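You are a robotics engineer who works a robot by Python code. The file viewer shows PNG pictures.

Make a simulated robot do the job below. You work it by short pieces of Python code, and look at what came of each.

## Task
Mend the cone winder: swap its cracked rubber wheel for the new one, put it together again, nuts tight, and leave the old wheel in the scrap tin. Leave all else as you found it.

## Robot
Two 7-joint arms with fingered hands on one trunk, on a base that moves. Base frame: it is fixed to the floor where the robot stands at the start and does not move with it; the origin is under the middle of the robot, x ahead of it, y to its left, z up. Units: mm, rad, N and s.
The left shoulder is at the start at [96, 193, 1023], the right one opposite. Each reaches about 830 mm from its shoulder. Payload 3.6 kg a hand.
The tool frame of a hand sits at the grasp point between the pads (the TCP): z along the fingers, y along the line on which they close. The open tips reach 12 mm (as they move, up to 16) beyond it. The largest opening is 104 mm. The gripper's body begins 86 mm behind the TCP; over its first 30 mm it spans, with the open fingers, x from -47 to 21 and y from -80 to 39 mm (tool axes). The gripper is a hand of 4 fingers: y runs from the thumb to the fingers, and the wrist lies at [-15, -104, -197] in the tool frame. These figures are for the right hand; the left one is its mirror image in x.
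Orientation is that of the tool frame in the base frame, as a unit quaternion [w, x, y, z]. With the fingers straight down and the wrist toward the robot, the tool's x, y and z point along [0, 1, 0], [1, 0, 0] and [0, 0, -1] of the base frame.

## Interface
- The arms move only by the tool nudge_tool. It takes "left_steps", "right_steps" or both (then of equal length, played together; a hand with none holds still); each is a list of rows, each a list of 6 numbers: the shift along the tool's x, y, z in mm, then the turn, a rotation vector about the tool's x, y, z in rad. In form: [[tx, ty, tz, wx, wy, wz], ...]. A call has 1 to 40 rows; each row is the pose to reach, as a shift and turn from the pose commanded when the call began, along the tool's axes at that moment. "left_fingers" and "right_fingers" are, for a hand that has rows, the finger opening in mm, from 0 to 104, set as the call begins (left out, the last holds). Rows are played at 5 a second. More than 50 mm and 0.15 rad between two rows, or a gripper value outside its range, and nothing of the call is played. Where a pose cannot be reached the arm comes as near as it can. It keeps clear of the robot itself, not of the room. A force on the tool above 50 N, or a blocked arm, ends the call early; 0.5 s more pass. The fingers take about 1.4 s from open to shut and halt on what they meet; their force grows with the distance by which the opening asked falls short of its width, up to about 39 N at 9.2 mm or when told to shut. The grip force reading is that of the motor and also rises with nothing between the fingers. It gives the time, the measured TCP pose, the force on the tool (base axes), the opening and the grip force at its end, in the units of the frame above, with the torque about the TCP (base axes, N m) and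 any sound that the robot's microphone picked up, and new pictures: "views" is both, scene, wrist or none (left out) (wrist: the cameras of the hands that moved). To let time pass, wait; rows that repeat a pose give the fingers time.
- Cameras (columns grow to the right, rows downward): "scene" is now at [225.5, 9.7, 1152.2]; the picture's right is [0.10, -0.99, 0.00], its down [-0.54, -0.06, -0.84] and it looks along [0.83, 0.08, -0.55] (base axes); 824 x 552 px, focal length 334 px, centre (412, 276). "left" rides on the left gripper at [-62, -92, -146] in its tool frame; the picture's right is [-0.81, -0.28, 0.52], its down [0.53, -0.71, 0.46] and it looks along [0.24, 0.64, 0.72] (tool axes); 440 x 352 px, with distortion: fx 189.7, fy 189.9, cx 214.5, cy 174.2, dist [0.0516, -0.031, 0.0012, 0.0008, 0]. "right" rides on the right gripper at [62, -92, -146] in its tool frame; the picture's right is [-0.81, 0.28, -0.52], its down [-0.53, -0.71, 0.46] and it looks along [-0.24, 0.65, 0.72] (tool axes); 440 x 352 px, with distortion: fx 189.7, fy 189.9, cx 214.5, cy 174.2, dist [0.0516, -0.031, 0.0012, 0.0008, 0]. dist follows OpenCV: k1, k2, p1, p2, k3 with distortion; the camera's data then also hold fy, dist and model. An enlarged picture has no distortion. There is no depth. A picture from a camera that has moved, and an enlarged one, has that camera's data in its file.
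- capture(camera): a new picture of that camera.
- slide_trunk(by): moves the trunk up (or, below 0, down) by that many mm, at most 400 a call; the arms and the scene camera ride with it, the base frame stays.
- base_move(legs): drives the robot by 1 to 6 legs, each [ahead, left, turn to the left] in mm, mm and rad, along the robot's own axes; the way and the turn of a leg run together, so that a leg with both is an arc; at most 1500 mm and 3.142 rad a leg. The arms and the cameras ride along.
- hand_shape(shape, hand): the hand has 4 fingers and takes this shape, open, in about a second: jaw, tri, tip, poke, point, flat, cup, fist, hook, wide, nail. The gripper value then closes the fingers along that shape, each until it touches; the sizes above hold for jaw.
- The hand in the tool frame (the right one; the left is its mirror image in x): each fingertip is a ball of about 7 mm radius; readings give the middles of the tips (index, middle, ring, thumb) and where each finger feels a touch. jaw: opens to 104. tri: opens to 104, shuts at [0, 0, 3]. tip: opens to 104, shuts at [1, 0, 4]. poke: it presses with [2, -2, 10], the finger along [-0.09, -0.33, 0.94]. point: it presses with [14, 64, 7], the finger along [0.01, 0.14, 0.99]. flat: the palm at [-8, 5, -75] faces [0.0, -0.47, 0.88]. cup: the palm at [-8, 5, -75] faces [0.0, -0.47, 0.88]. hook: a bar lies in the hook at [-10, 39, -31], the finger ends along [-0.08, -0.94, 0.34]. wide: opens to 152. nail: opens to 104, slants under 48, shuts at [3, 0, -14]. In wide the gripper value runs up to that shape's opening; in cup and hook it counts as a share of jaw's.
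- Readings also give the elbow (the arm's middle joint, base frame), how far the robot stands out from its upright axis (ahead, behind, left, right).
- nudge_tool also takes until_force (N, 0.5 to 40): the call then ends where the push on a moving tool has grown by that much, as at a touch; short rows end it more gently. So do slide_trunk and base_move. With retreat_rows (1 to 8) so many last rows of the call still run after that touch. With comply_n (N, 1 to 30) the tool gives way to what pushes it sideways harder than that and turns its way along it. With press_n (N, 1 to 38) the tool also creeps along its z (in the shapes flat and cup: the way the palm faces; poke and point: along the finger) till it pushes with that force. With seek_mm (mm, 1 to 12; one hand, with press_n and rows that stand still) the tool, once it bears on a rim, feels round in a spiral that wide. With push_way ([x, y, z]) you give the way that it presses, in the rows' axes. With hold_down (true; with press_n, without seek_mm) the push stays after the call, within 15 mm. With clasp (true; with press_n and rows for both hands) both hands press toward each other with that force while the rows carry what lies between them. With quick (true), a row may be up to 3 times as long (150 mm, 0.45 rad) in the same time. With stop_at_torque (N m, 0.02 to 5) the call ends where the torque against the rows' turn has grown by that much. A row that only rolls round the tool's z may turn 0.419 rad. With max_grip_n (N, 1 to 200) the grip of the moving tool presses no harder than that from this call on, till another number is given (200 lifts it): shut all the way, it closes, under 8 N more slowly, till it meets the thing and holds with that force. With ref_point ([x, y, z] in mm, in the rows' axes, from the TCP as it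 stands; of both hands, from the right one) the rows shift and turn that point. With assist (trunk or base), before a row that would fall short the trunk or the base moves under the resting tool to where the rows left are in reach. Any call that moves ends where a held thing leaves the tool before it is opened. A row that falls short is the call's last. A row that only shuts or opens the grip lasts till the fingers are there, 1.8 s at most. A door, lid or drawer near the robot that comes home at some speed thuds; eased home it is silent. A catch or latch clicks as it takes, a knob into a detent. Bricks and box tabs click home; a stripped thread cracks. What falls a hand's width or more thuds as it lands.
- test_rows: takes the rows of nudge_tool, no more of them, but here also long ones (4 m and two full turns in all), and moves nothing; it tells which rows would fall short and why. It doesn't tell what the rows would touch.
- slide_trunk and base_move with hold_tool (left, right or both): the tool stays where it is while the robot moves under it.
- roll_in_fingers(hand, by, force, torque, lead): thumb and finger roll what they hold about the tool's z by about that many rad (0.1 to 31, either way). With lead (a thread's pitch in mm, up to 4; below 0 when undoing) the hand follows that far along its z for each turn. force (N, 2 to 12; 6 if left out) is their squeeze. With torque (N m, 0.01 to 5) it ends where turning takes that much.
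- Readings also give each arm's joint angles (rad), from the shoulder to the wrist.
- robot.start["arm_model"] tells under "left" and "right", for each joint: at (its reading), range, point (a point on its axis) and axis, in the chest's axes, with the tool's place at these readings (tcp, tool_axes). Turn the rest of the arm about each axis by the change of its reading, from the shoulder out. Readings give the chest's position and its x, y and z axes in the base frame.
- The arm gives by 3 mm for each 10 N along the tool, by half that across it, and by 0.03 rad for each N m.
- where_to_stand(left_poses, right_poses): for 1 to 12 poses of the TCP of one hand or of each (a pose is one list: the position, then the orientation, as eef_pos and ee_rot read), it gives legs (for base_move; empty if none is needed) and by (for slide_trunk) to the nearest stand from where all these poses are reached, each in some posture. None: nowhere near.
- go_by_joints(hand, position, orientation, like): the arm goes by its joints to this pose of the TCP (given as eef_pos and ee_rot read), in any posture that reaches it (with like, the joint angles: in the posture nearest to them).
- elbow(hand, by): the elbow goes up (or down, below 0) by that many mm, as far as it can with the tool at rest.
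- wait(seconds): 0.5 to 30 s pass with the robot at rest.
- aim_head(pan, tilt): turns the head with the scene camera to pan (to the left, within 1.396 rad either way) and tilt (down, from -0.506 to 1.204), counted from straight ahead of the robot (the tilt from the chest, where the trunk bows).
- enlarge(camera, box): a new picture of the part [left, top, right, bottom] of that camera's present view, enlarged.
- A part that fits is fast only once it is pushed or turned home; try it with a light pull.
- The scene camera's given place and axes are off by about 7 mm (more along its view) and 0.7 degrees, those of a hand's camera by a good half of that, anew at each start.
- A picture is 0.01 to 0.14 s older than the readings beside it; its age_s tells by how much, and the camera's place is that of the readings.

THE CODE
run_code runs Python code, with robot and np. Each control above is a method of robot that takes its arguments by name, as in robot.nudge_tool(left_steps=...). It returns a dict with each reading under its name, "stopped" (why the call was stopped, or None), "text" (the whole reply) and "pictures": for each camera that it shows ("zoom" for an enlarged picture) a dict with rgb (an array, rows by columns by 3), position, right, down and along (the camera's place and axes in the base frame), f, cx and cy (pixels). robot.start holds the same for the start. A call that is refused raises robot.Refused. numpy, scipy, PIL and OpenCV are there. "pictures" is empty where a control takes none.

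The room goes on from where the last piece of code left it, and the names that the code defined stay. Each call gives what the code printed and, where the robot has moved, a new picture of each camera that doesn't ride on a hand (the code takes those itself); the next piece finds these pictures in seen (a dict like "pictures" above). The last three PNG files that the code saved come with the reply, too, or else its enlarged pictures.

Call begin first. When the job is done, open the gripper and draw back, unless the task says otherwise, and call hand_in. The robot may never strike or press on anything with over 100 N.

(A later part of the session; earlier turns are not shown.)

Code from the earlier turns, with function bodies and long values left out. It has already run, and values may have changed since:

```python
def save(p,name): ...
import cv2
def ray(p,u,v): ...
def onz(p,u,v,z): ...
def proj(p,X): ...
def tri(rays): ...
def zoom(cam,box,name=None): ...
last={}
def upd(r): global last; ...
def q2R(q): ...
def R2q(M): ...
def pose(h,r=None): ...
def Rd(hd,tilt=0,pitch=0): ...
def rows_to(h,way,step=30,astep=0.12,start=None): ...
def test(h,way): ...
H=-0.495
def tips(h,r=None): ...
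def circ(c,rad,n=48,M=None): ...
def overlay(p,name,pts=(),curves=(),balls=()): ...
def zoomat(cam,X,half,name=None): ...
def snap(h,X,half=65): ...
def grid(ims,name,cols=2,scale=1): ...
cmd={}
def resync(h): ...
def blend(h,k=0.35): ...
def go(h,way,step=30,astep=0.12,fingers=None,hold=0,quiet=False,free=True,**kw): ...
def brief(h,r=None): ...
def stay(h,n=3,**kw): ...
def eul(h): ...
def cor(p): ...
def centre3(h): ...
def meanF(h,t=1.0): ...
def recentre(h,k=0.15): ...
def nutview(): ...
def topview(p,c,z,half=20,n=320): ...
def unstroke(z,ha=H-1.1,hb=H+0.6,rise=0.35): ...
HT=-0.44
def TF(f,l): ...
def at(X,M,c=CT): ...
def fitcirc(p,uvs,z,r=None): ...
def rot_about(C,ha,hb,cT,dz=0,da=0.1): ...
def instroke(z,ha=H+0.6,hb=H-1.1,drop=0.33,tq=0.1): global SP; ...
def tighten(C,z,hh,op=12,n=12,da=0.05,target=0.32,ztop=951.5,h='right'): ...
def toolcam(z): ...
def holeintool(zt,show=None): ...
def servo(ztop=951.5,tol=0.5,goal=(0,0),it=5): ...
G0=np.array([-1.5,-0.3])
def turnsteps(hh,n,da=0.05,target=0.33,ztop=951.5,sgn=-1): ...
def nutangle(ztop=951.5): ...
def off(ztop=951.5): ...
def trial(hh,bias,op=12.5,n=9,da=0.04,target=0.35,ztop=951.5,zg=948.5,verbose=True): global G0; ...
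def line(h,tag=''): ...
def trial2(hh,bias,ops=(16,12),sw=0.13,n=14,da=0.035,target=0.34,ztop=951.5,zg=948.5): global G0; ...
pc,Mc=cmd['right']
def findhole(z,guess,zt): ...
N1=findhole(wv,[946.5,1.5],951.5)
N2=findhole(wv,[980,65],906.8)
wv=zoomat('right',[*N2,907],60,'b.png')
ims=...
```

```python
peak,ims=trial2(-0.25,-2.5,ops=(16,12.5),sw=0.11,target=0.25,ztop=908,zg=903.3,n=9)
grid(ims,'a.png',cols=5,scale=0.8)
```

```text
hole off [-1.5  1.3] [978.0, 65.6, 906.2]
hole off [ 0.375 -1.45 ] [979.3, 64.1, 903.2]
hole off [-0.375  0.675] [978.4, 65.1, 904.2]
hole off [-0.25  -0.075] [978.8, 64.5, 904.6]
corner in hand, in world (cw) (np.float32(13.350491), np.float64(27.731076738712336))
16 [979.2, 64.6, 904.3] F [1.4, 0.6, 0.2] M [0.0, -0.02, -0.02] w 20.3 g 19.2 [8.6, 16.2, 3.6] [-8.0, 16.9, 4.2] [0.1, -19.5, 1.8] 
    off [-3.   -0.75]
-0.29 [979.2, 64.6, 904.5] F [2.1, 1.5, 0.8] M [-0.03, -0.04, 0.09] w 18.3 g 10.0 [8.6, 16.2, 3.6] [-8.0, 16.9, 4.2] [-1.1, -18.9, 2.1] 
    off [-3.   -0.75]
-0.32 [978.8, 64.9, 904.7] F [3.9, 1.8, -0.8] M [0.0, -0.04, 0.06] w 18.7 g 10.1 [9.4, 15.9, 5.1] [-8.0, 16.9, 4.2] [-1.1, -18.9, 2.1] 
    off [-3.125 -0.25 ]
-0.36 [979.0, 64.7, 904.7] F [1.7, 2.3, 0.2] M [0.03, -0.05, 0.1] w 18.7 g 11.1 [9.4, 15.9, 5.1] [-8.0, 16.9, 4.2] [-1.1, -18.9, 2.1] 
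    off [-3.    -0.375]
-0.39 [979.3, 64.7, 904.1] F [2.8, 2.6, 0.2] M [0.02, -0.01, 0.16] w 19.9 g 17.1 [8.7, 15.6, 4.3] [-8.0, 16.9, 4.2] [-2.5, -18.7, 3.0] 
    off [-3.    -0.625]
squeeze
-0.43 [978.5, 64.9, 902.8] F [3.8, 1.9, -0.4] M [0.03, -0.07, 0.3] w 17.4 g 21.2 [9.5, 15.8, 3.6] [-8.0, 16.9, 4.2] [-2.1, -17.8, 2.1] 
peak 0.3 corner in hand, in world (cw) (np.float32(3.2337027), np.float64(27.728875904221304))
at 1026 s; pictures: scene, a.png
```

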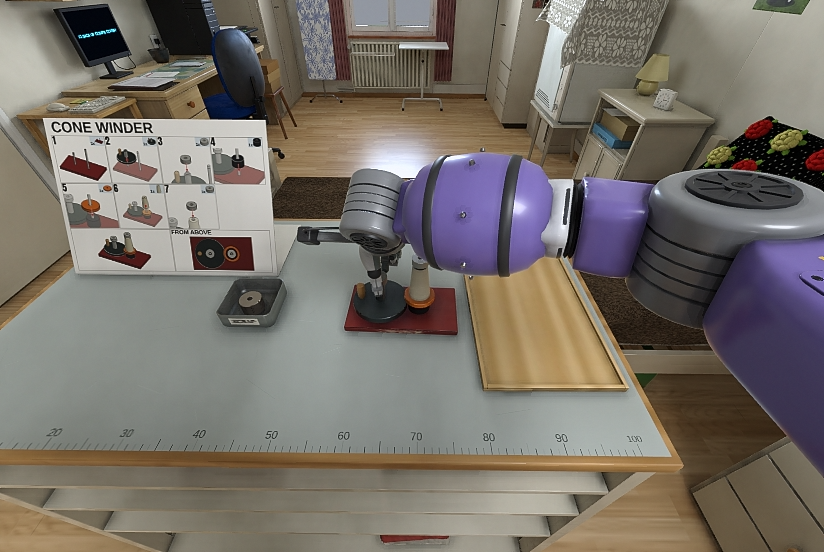

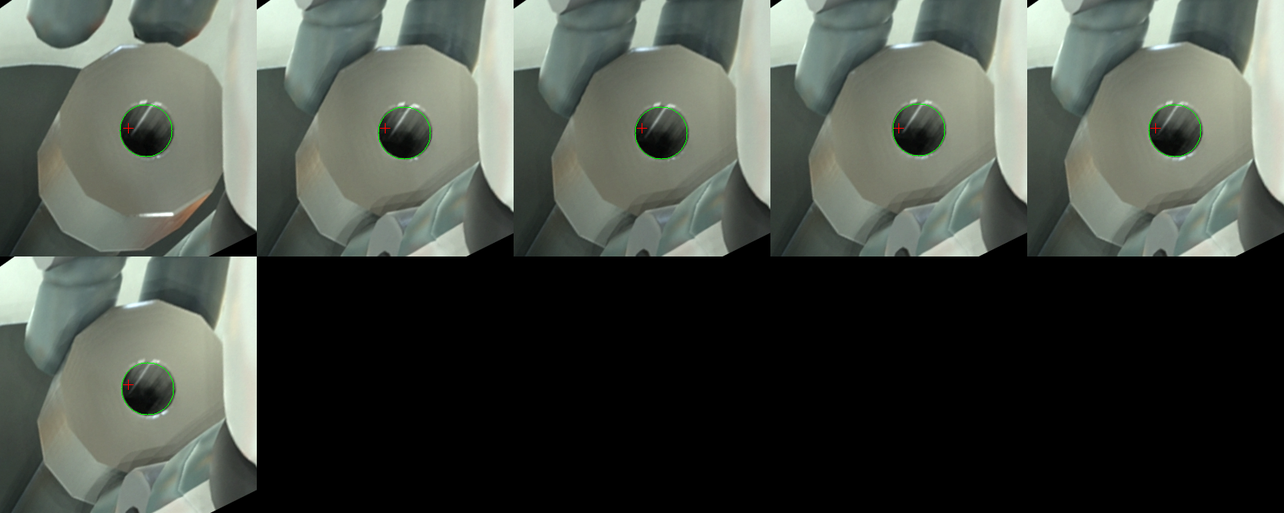

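```python
pc,Mc=cmd['right']
go('right',[([pc[0],pc[1],1000],Mc)],step=10,hold=1)
go('right',[([946.2,3.2,1000],Rd(-0.36)),([946.2,3.2,975],Rd(-0.36))],hold=2)
go('right',[([946.2,3.2,947.3],Rd(-0.36))],step=5,hold=2,until_force=3)
def trial3(hh,bias,ops=(16,12.5,9.4),sw=(0.11,0.22),n=14,da=0.03,target=0.37,ztop=951.5,zg=947.3):
    global G0
    stay('right',2,fingers=42,free=False,quiet=True)
    pc,Mc=cmd['right']
    go('right',[([pc[0],pc[1],zg],Rd(hh))],hold=2,quiet=True)
    G0=np.array([bias,-0.3])
    ims=servo(ztop=ztop,goal=G0,tol=0.6,it=7)[-1:]
    print('corner in hand, in world (cw)',nutangle(ztop)[:2])
    stay('right',5,fingers=ops[0],free=False,quiet=True); line('right',str(ops[0]))
    peak=0; st=0
    for k in range(n):
        hh-=da; pc,Mc=cmd['right']; e,im=off(ztop); print('    off',e); e=e-G0; ims.append(im)
        if abs(e[0])>3: print('off centre',e); break
        f=None
        if st<len(sw) and peak>sw[st]: st+=1; f=ops[st]; print('squeeze',f)
        go('right',[(pc+Mc@np.array([e[0],e[1],0])*0.2,Rd(hh))],astep=0.02,hold=2,free=False,quiet=True,fingers=f); line('right','%.2f'%hh)
        ft=last['right_fingertips']; m=last['right_moment'][2]; peak=max(peak,m)
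        if last['stopped'] or np.linalg.norm(last['right_wrist_force'])>8 or abs(ft[3][0])>4.5 or m>target or (peak>0.15 and m<peak-0.12): break
    stay('right',3,fingers=42,free=False,quiet=True); stay('right',2,quiet=True)
    print('peak',peak,'corner in hand, in world (cw)',nutangle(ztop)[:2])
    return peak,ims
peak,ims=trial3(-0.38,-3.1)
grid(ims,'a.png',cols=5,scale=0.8)
```

```text
right pos [977.3, 63.1, 1000.4] F [0.2, -0.1, -0.2] M [-0.02, 0.03, 0.03] w 43.4 g 0.0
right pos [945.7, 1.7, 974.7] F [0.8, 0.2, 0.9] M [-0.01, 0.01, 0.01] w 43.4 g 0.1
right pos [946.6, 4.9, 946.7] F [0.5, 0.0, 0.0] M [0.02, 0.02, 0.0] w 43.4 g 0.0
hole off [-0.9   -0.825] [946.7, 4.8, 946.8]
hole off [0.1   0.175] [944.9, 3.1, 946.8]
corner in hand, in world (cw) (np.float32(18.176851), np.float64(9.779350913887399))
16 [946.5, 1.9, 947.6] F [-1.6, -1.2, 0.7] M [0.0, -0.02, -0.03] w 21.4 g 20.3 [9.0, 16.8, 2.7] [-10.5, 17.4, 3.2] [0.9, -16.2, 3.0] 
    off [-2.75  0.25]
-0.41 [946.4, 2.0, 947.6] F [-1.8, -2.4, -0.1] M [-0.04, -0.04, -0.05] w 21.4 g 23.9 [9.0, 16.8, 2.7] [-9.3, 18.6, 2.9] [-0.3, -16.7, 2.4] 
    off [-2.75  0.5 ]
-0.44 [945.5, 2.7, 947.1] F [-1.7, -2.6, 0.5] M [0.0, 0.0, -0.05] w 21.3 g 22.1 [8.1, 17.4, 3.1] [-8.9, 18.5, 3.3] [-1.0, -17.4, 2.4] 
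    off [-3.125  0.125]
-0.47 [945.7, 3.0, 947.1] F [-1.2, -2.3, -1.0] M [-0.05, 0.0, -0.03] w 21.4 g 23.0 [8.1, 17.4, 3.1] [-10.4, 18.1, 3.9] [-2.0, -16.8, 2.2] 
    off [-3.375  0.25 ]
-0.50 [945.7, 2.9, 947.2] F [-0.7, -1.1, -0.2] M [-0.04, -0.01, 0.06] w 21.9 g 17.7 [8.1, 17.4, 3.1] [-9.1, 18.9, 3.9] [-2.0, -16.8, 2.2] 
    off [-3.25  0.25]
-0.53 [945.7, 3.0, 947.1] F [-1.4, -0.3, -0.1] M [-0.03, -0.03, 0.09] w 20.6 g 23.3 [8.7, 16.4, 2.4] [-8.8, 18.3, 4.0] [-2.0, -16.8, 2.2] 
    off [-3.375  0.25 ]
-0.56 [945.2, 3.8, 948.1] F [0.9, 0.0, 0.5] M [-0.01, -0.04, 0.18] w 21.1 g 21.6 [8.3, 17.4, 3.4] [-8.8, 18.3, 4.0] [-2.0, -16.8, 2.2] 
    off [-4.     0.625]
squeeze 12.5
-0.59 [945.2, 3.6, 948.2] F [0.1, 0.3, -0.6] M [0.01, -0.05, 0.21] w 19.2 g 28.7 [8.3, 17.4, 3.4] [-8.4, 18.0, 4.2] [-2.0, -16.8, 2.2] 
    off [-3.75  0.5 ]
-0.62 [945.9, 2.1, 947.0] F [-0.6, 0.0, -0.1] M [-0.02, -0.02, 0.24] w 19.3 g 29.7 [10.4, 16.5, 3.0] [-8.4, 18.0, 4.2] [-0.8, -16.8, 2.5] 
    off [-2.375 -0.125]
squeeze 9.4
-0.65 [945.8, 1.5, 947.1] F [-3.3, -0.6, 2.1] M [0.0, 0.01, 0.19] w 17.9 g 34.8 [11.9, 14.6, 2.3] [-10.3, 17.2, 3.3] [0.3, -17.2, 1.8] 
    off [-1.375 -0.   ]
-0.68 [946.3, 2.5, 948.8] F [0.1, 0.3, 0.5] M [-0.06, -0.01, 0.45] w 18.1 g 36.7 [6.6, 17.6, 2.9] [-7.8, 18.1, 3.4] [-1.1, -17.5, 2.2] 
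peak 0.45 corner in hand, in world (cw) (np.float32(5.2023287), np.float64(14.27563855820258))
at 1048 s; pictures: scene, a.png
```

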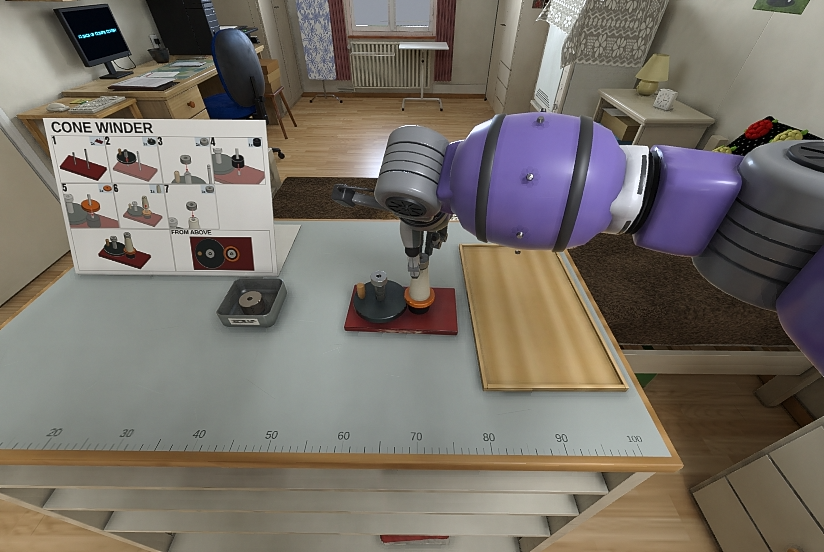

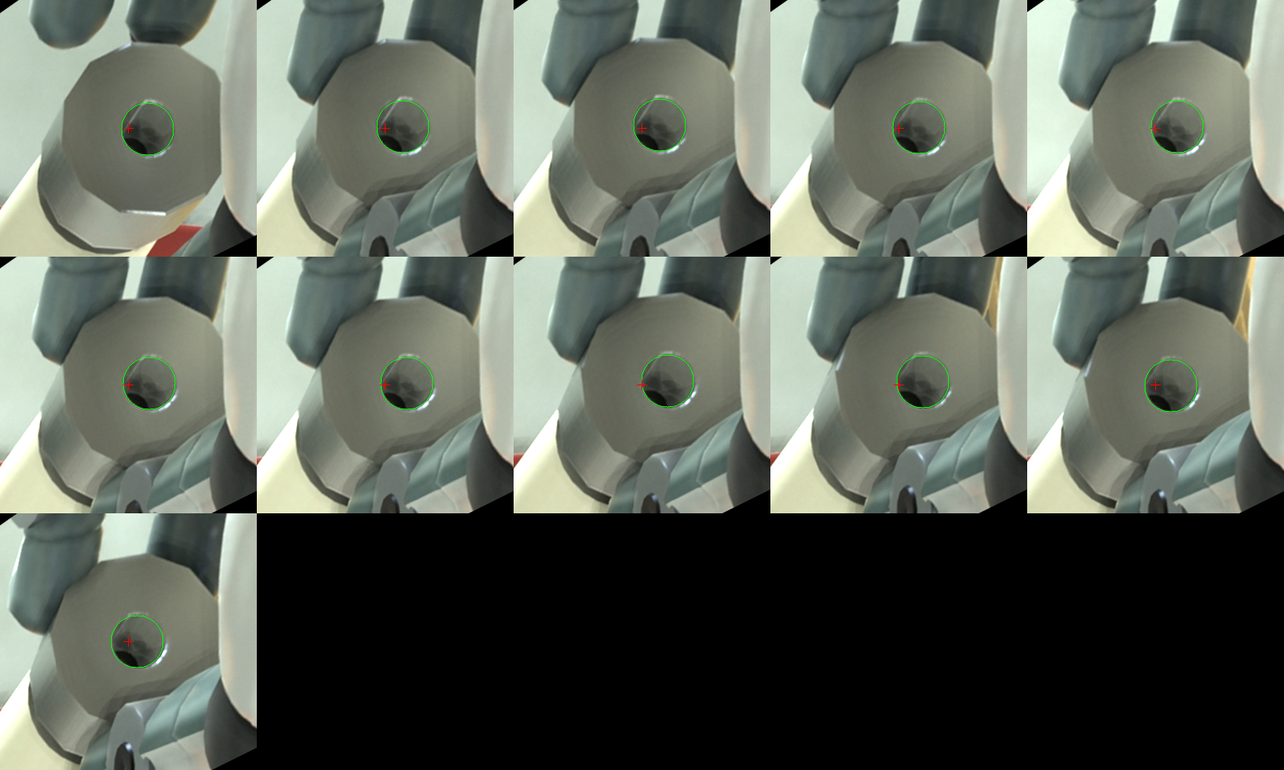

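```python
peak,ims=trial3(-0.50,-3.0,ops=(17,),sw=(),target=0.15,n=9)
print(last['text'])
```

```text
hole off [-1.25   0.675] [946.3, 2.9, 948.6]
hole off [ 0.   -0.95] [947.3, 1.8, 947.7]
hole off [ 0.25  -0.075] [946.5, 2.4, 947.3]
corner in hand, in world (cw) (np.float32(15.065086), np.float64(13.628503895867354))
17 [946.6, 2.0, 947.4] F [-1.2, 0.2, -0.2] M [-0.05, -0.03, 0.01] w 22.2 g 22.8 [8.6, 15.1, 3.2] [-9.5, 16.5, 2.3] [0.2, -18.2, 1.4] 
    off [-2.5   -0.625]
-0.53 [946.4, 2.3, 947.6] F [0.9, 4.0, 0.5] M [0.0, -0.01, 0.07] w 21.3 g 18.0 [8.9, 16.8, 4.0] [-10.5, 16.7, 3.1] [0.2, -18.2, 1.4] 
    off [-2.625 -0.375]
-0.56 [946.5, 2.4, 947.4] F [0.2, 0.2, 0.2] M [0.0, -0.03, 0.02] w 21.6 g 19.6 [8.9, 16.8, 4.0] [-9.6, 18.2, 3.3] [-0.5, -18.2, 2.1] 
    off [-2.75  -0.375]
-0.59 [946.5, 2.6, 947.4] F [0.4, 0.8, 0.7] M [0.01, -0.05, 0.11] w 21.6 g 19.4 [8.9, 16.8, 4.0] [-7.6, 18.0, 2.5] [-0.5, -18.2, 2.1] 
    off [-2.75 -0.25]
-0.62 [946.7, 3.1, 946.7] F [0.4, -0.1, -0.5] M [-0.04, -0.05, 0.12] w 21.6 g 19.7 [8.2, 16.2, 3.0] [-8.5, 17.9, 2.8] [-0.5, -18.2, 2.1] 
    off [-2.875 -0.625]
-0.65 [946.9, 3.1, 946.4] F [0.5, -1.3, 2.1] M [-0.02, -0.03, 0.2] w 22.1 g 21.3 [8.2, 16.2, 3.0] [-8.5, 17.9, 2.8] [-1.7, -17.9, 2.3] 
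peak 0.2 corner in hand, in world (cw) (np.float32(7.9070497), np.float64(14.930738339697442))
clock: 1060.4
left_eef_pos: [964.1, 493.7, 1191.8]
left_ee_rot: [0.0, 0.842, 0.54, 0.001]
left_wrist_force: [-0.4, 0.4, -0.6]
left_mean force: [-0.39, 0.25, -0.53]
left_moment: [0.02, 0.0, 0.02]
left_width: 103.3
left_gripper_force: 0.1
left_shape: jaw
left_fingertips: [[-5.5, 57.8, 2.8], [10.9, 59.9, 4.1], [28.1, 59.0, -0.6], [0.5, -59.1, 1.6]]
left_joint angles: [1.848, 1.543, -0.635, 1.819, 1.574, -1.665, 0.265]
left_elbow: [704.5, 682.4, 1195.5]
right_eef_pos: [945.8, 2.2, 945.9]
right_ee_rot: [0.0, 0.895, 0.446, 0.001]
right_wrist_force: [-0.4, -0.5, 0.2]
right_mean force: [0.01, 0.25, -0.04]
right_moment: [-0.01, -0.01, 0.04]
right_width: 43.7
right_gripper_force: 0.1
right_shape: tri
right_fingertips: [[9.1, 27.6, 3.7], [-8.6, 27.6, 4.2], [-24.9, -7.4, -56.1], [0.5, -29.2, 3.0]]
right_joint angles: [2.021, 0.325, -1.646, 1.55, -2.243, 1.426, -1.621]
right_elbow: [632.9, -130.7, 1168.3]
right joints allow a turn about the tool's z of: [1.396, -1.047]
trunk travel left (down, up): [-411.0, 125.0]
robot x, y, heading: [405.6, 266.8, -0.433]
stands out: [665.0, 260.0, 564.0, 327.0]
chest position: [449.7, 244.6, 1187.1]
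chest axes: [[0.8073, -0.3714, -0.4587], [0.418, 0.9085, 0.0], [0.4167, -0.1917, 0.8886]]
head pan, tilt: [0.0, 0.75]
at 1060 s; pictures: scene, 1203_zoom.png, 1207_zoom.png, 1208_zoom.png
```

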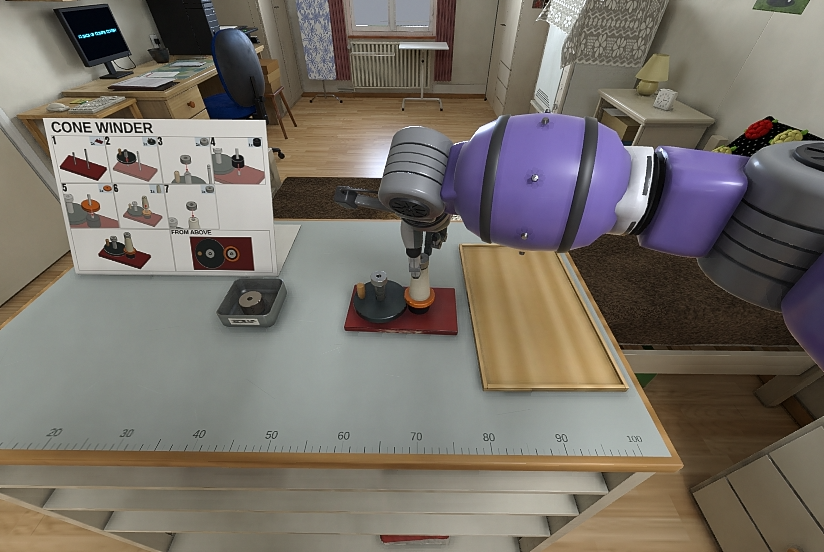

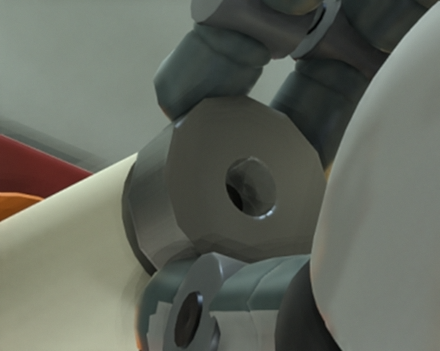

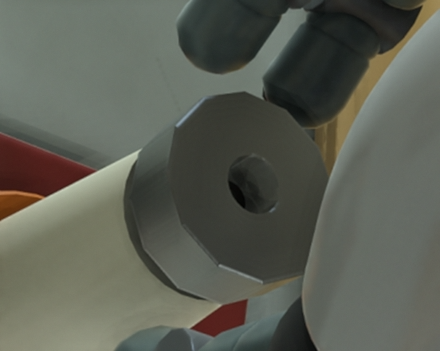

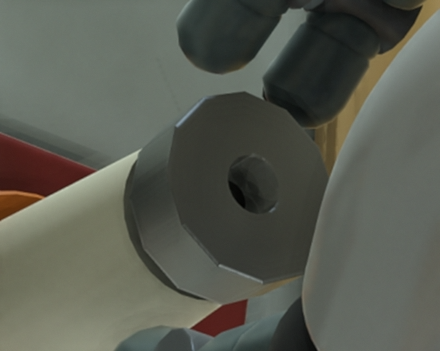

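```python
pc,Mc=cmd['right']
go('right',[([pc[0],pc[1],1010],Mc)],step=10,hold=1)
go('right',[([900,-40,1120],Rd(H)),([760,-150,1170],Rd(HT))],step=25,hold=3,fingers=104)
upd(robot.wait(seconds=2))
zoom('scene',[335,240,475,340],'a.png')
zoom('scene',[185,245,325,339],'b.png')
zoom('scene',[430,230,680,400],'c.png')
```

```text
right pos [945.1, 4.2, 1009.4] F [-0.5, 0.4, 0.1] M [0.02, 0.02, -0.01] w 43.7 g 0.1
right pos [759.7, -148.3, 1171.8] F [0.3, -0.7, 0.5] M [-0.01, -0.01, -0.01] w 103.3 g 0.0
at 1068 s; pictures: scene, a.png, b.png, c.png
```

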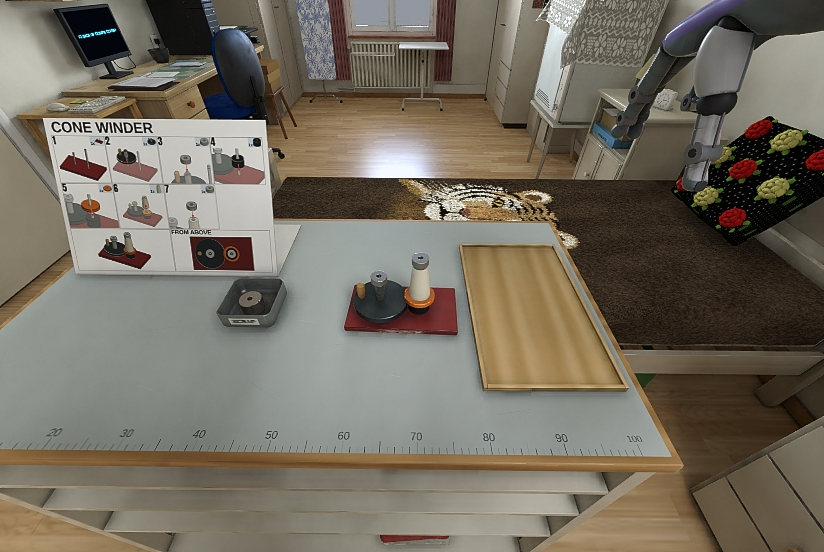

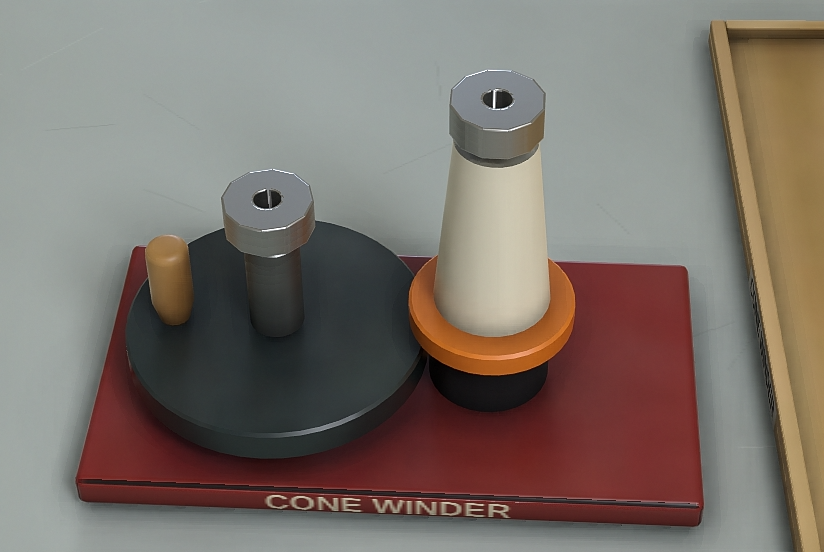

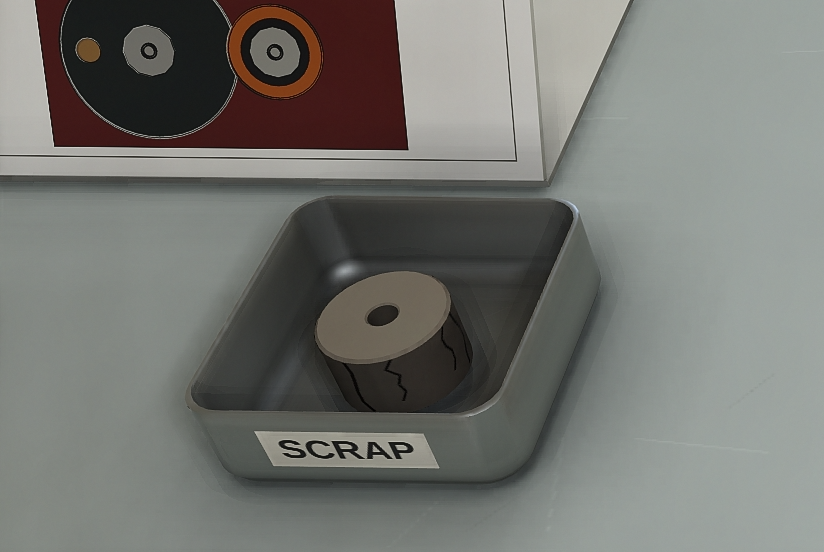

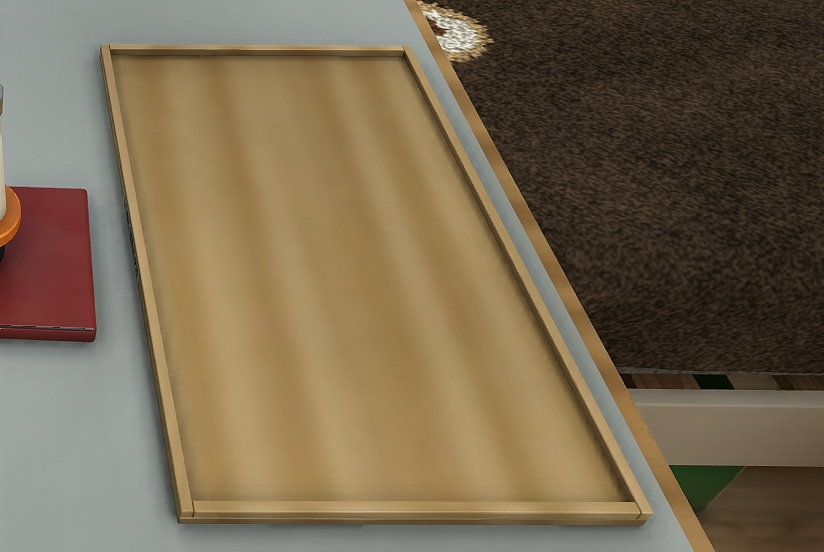

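Request:
hand_in()

```text
Handed in.
```

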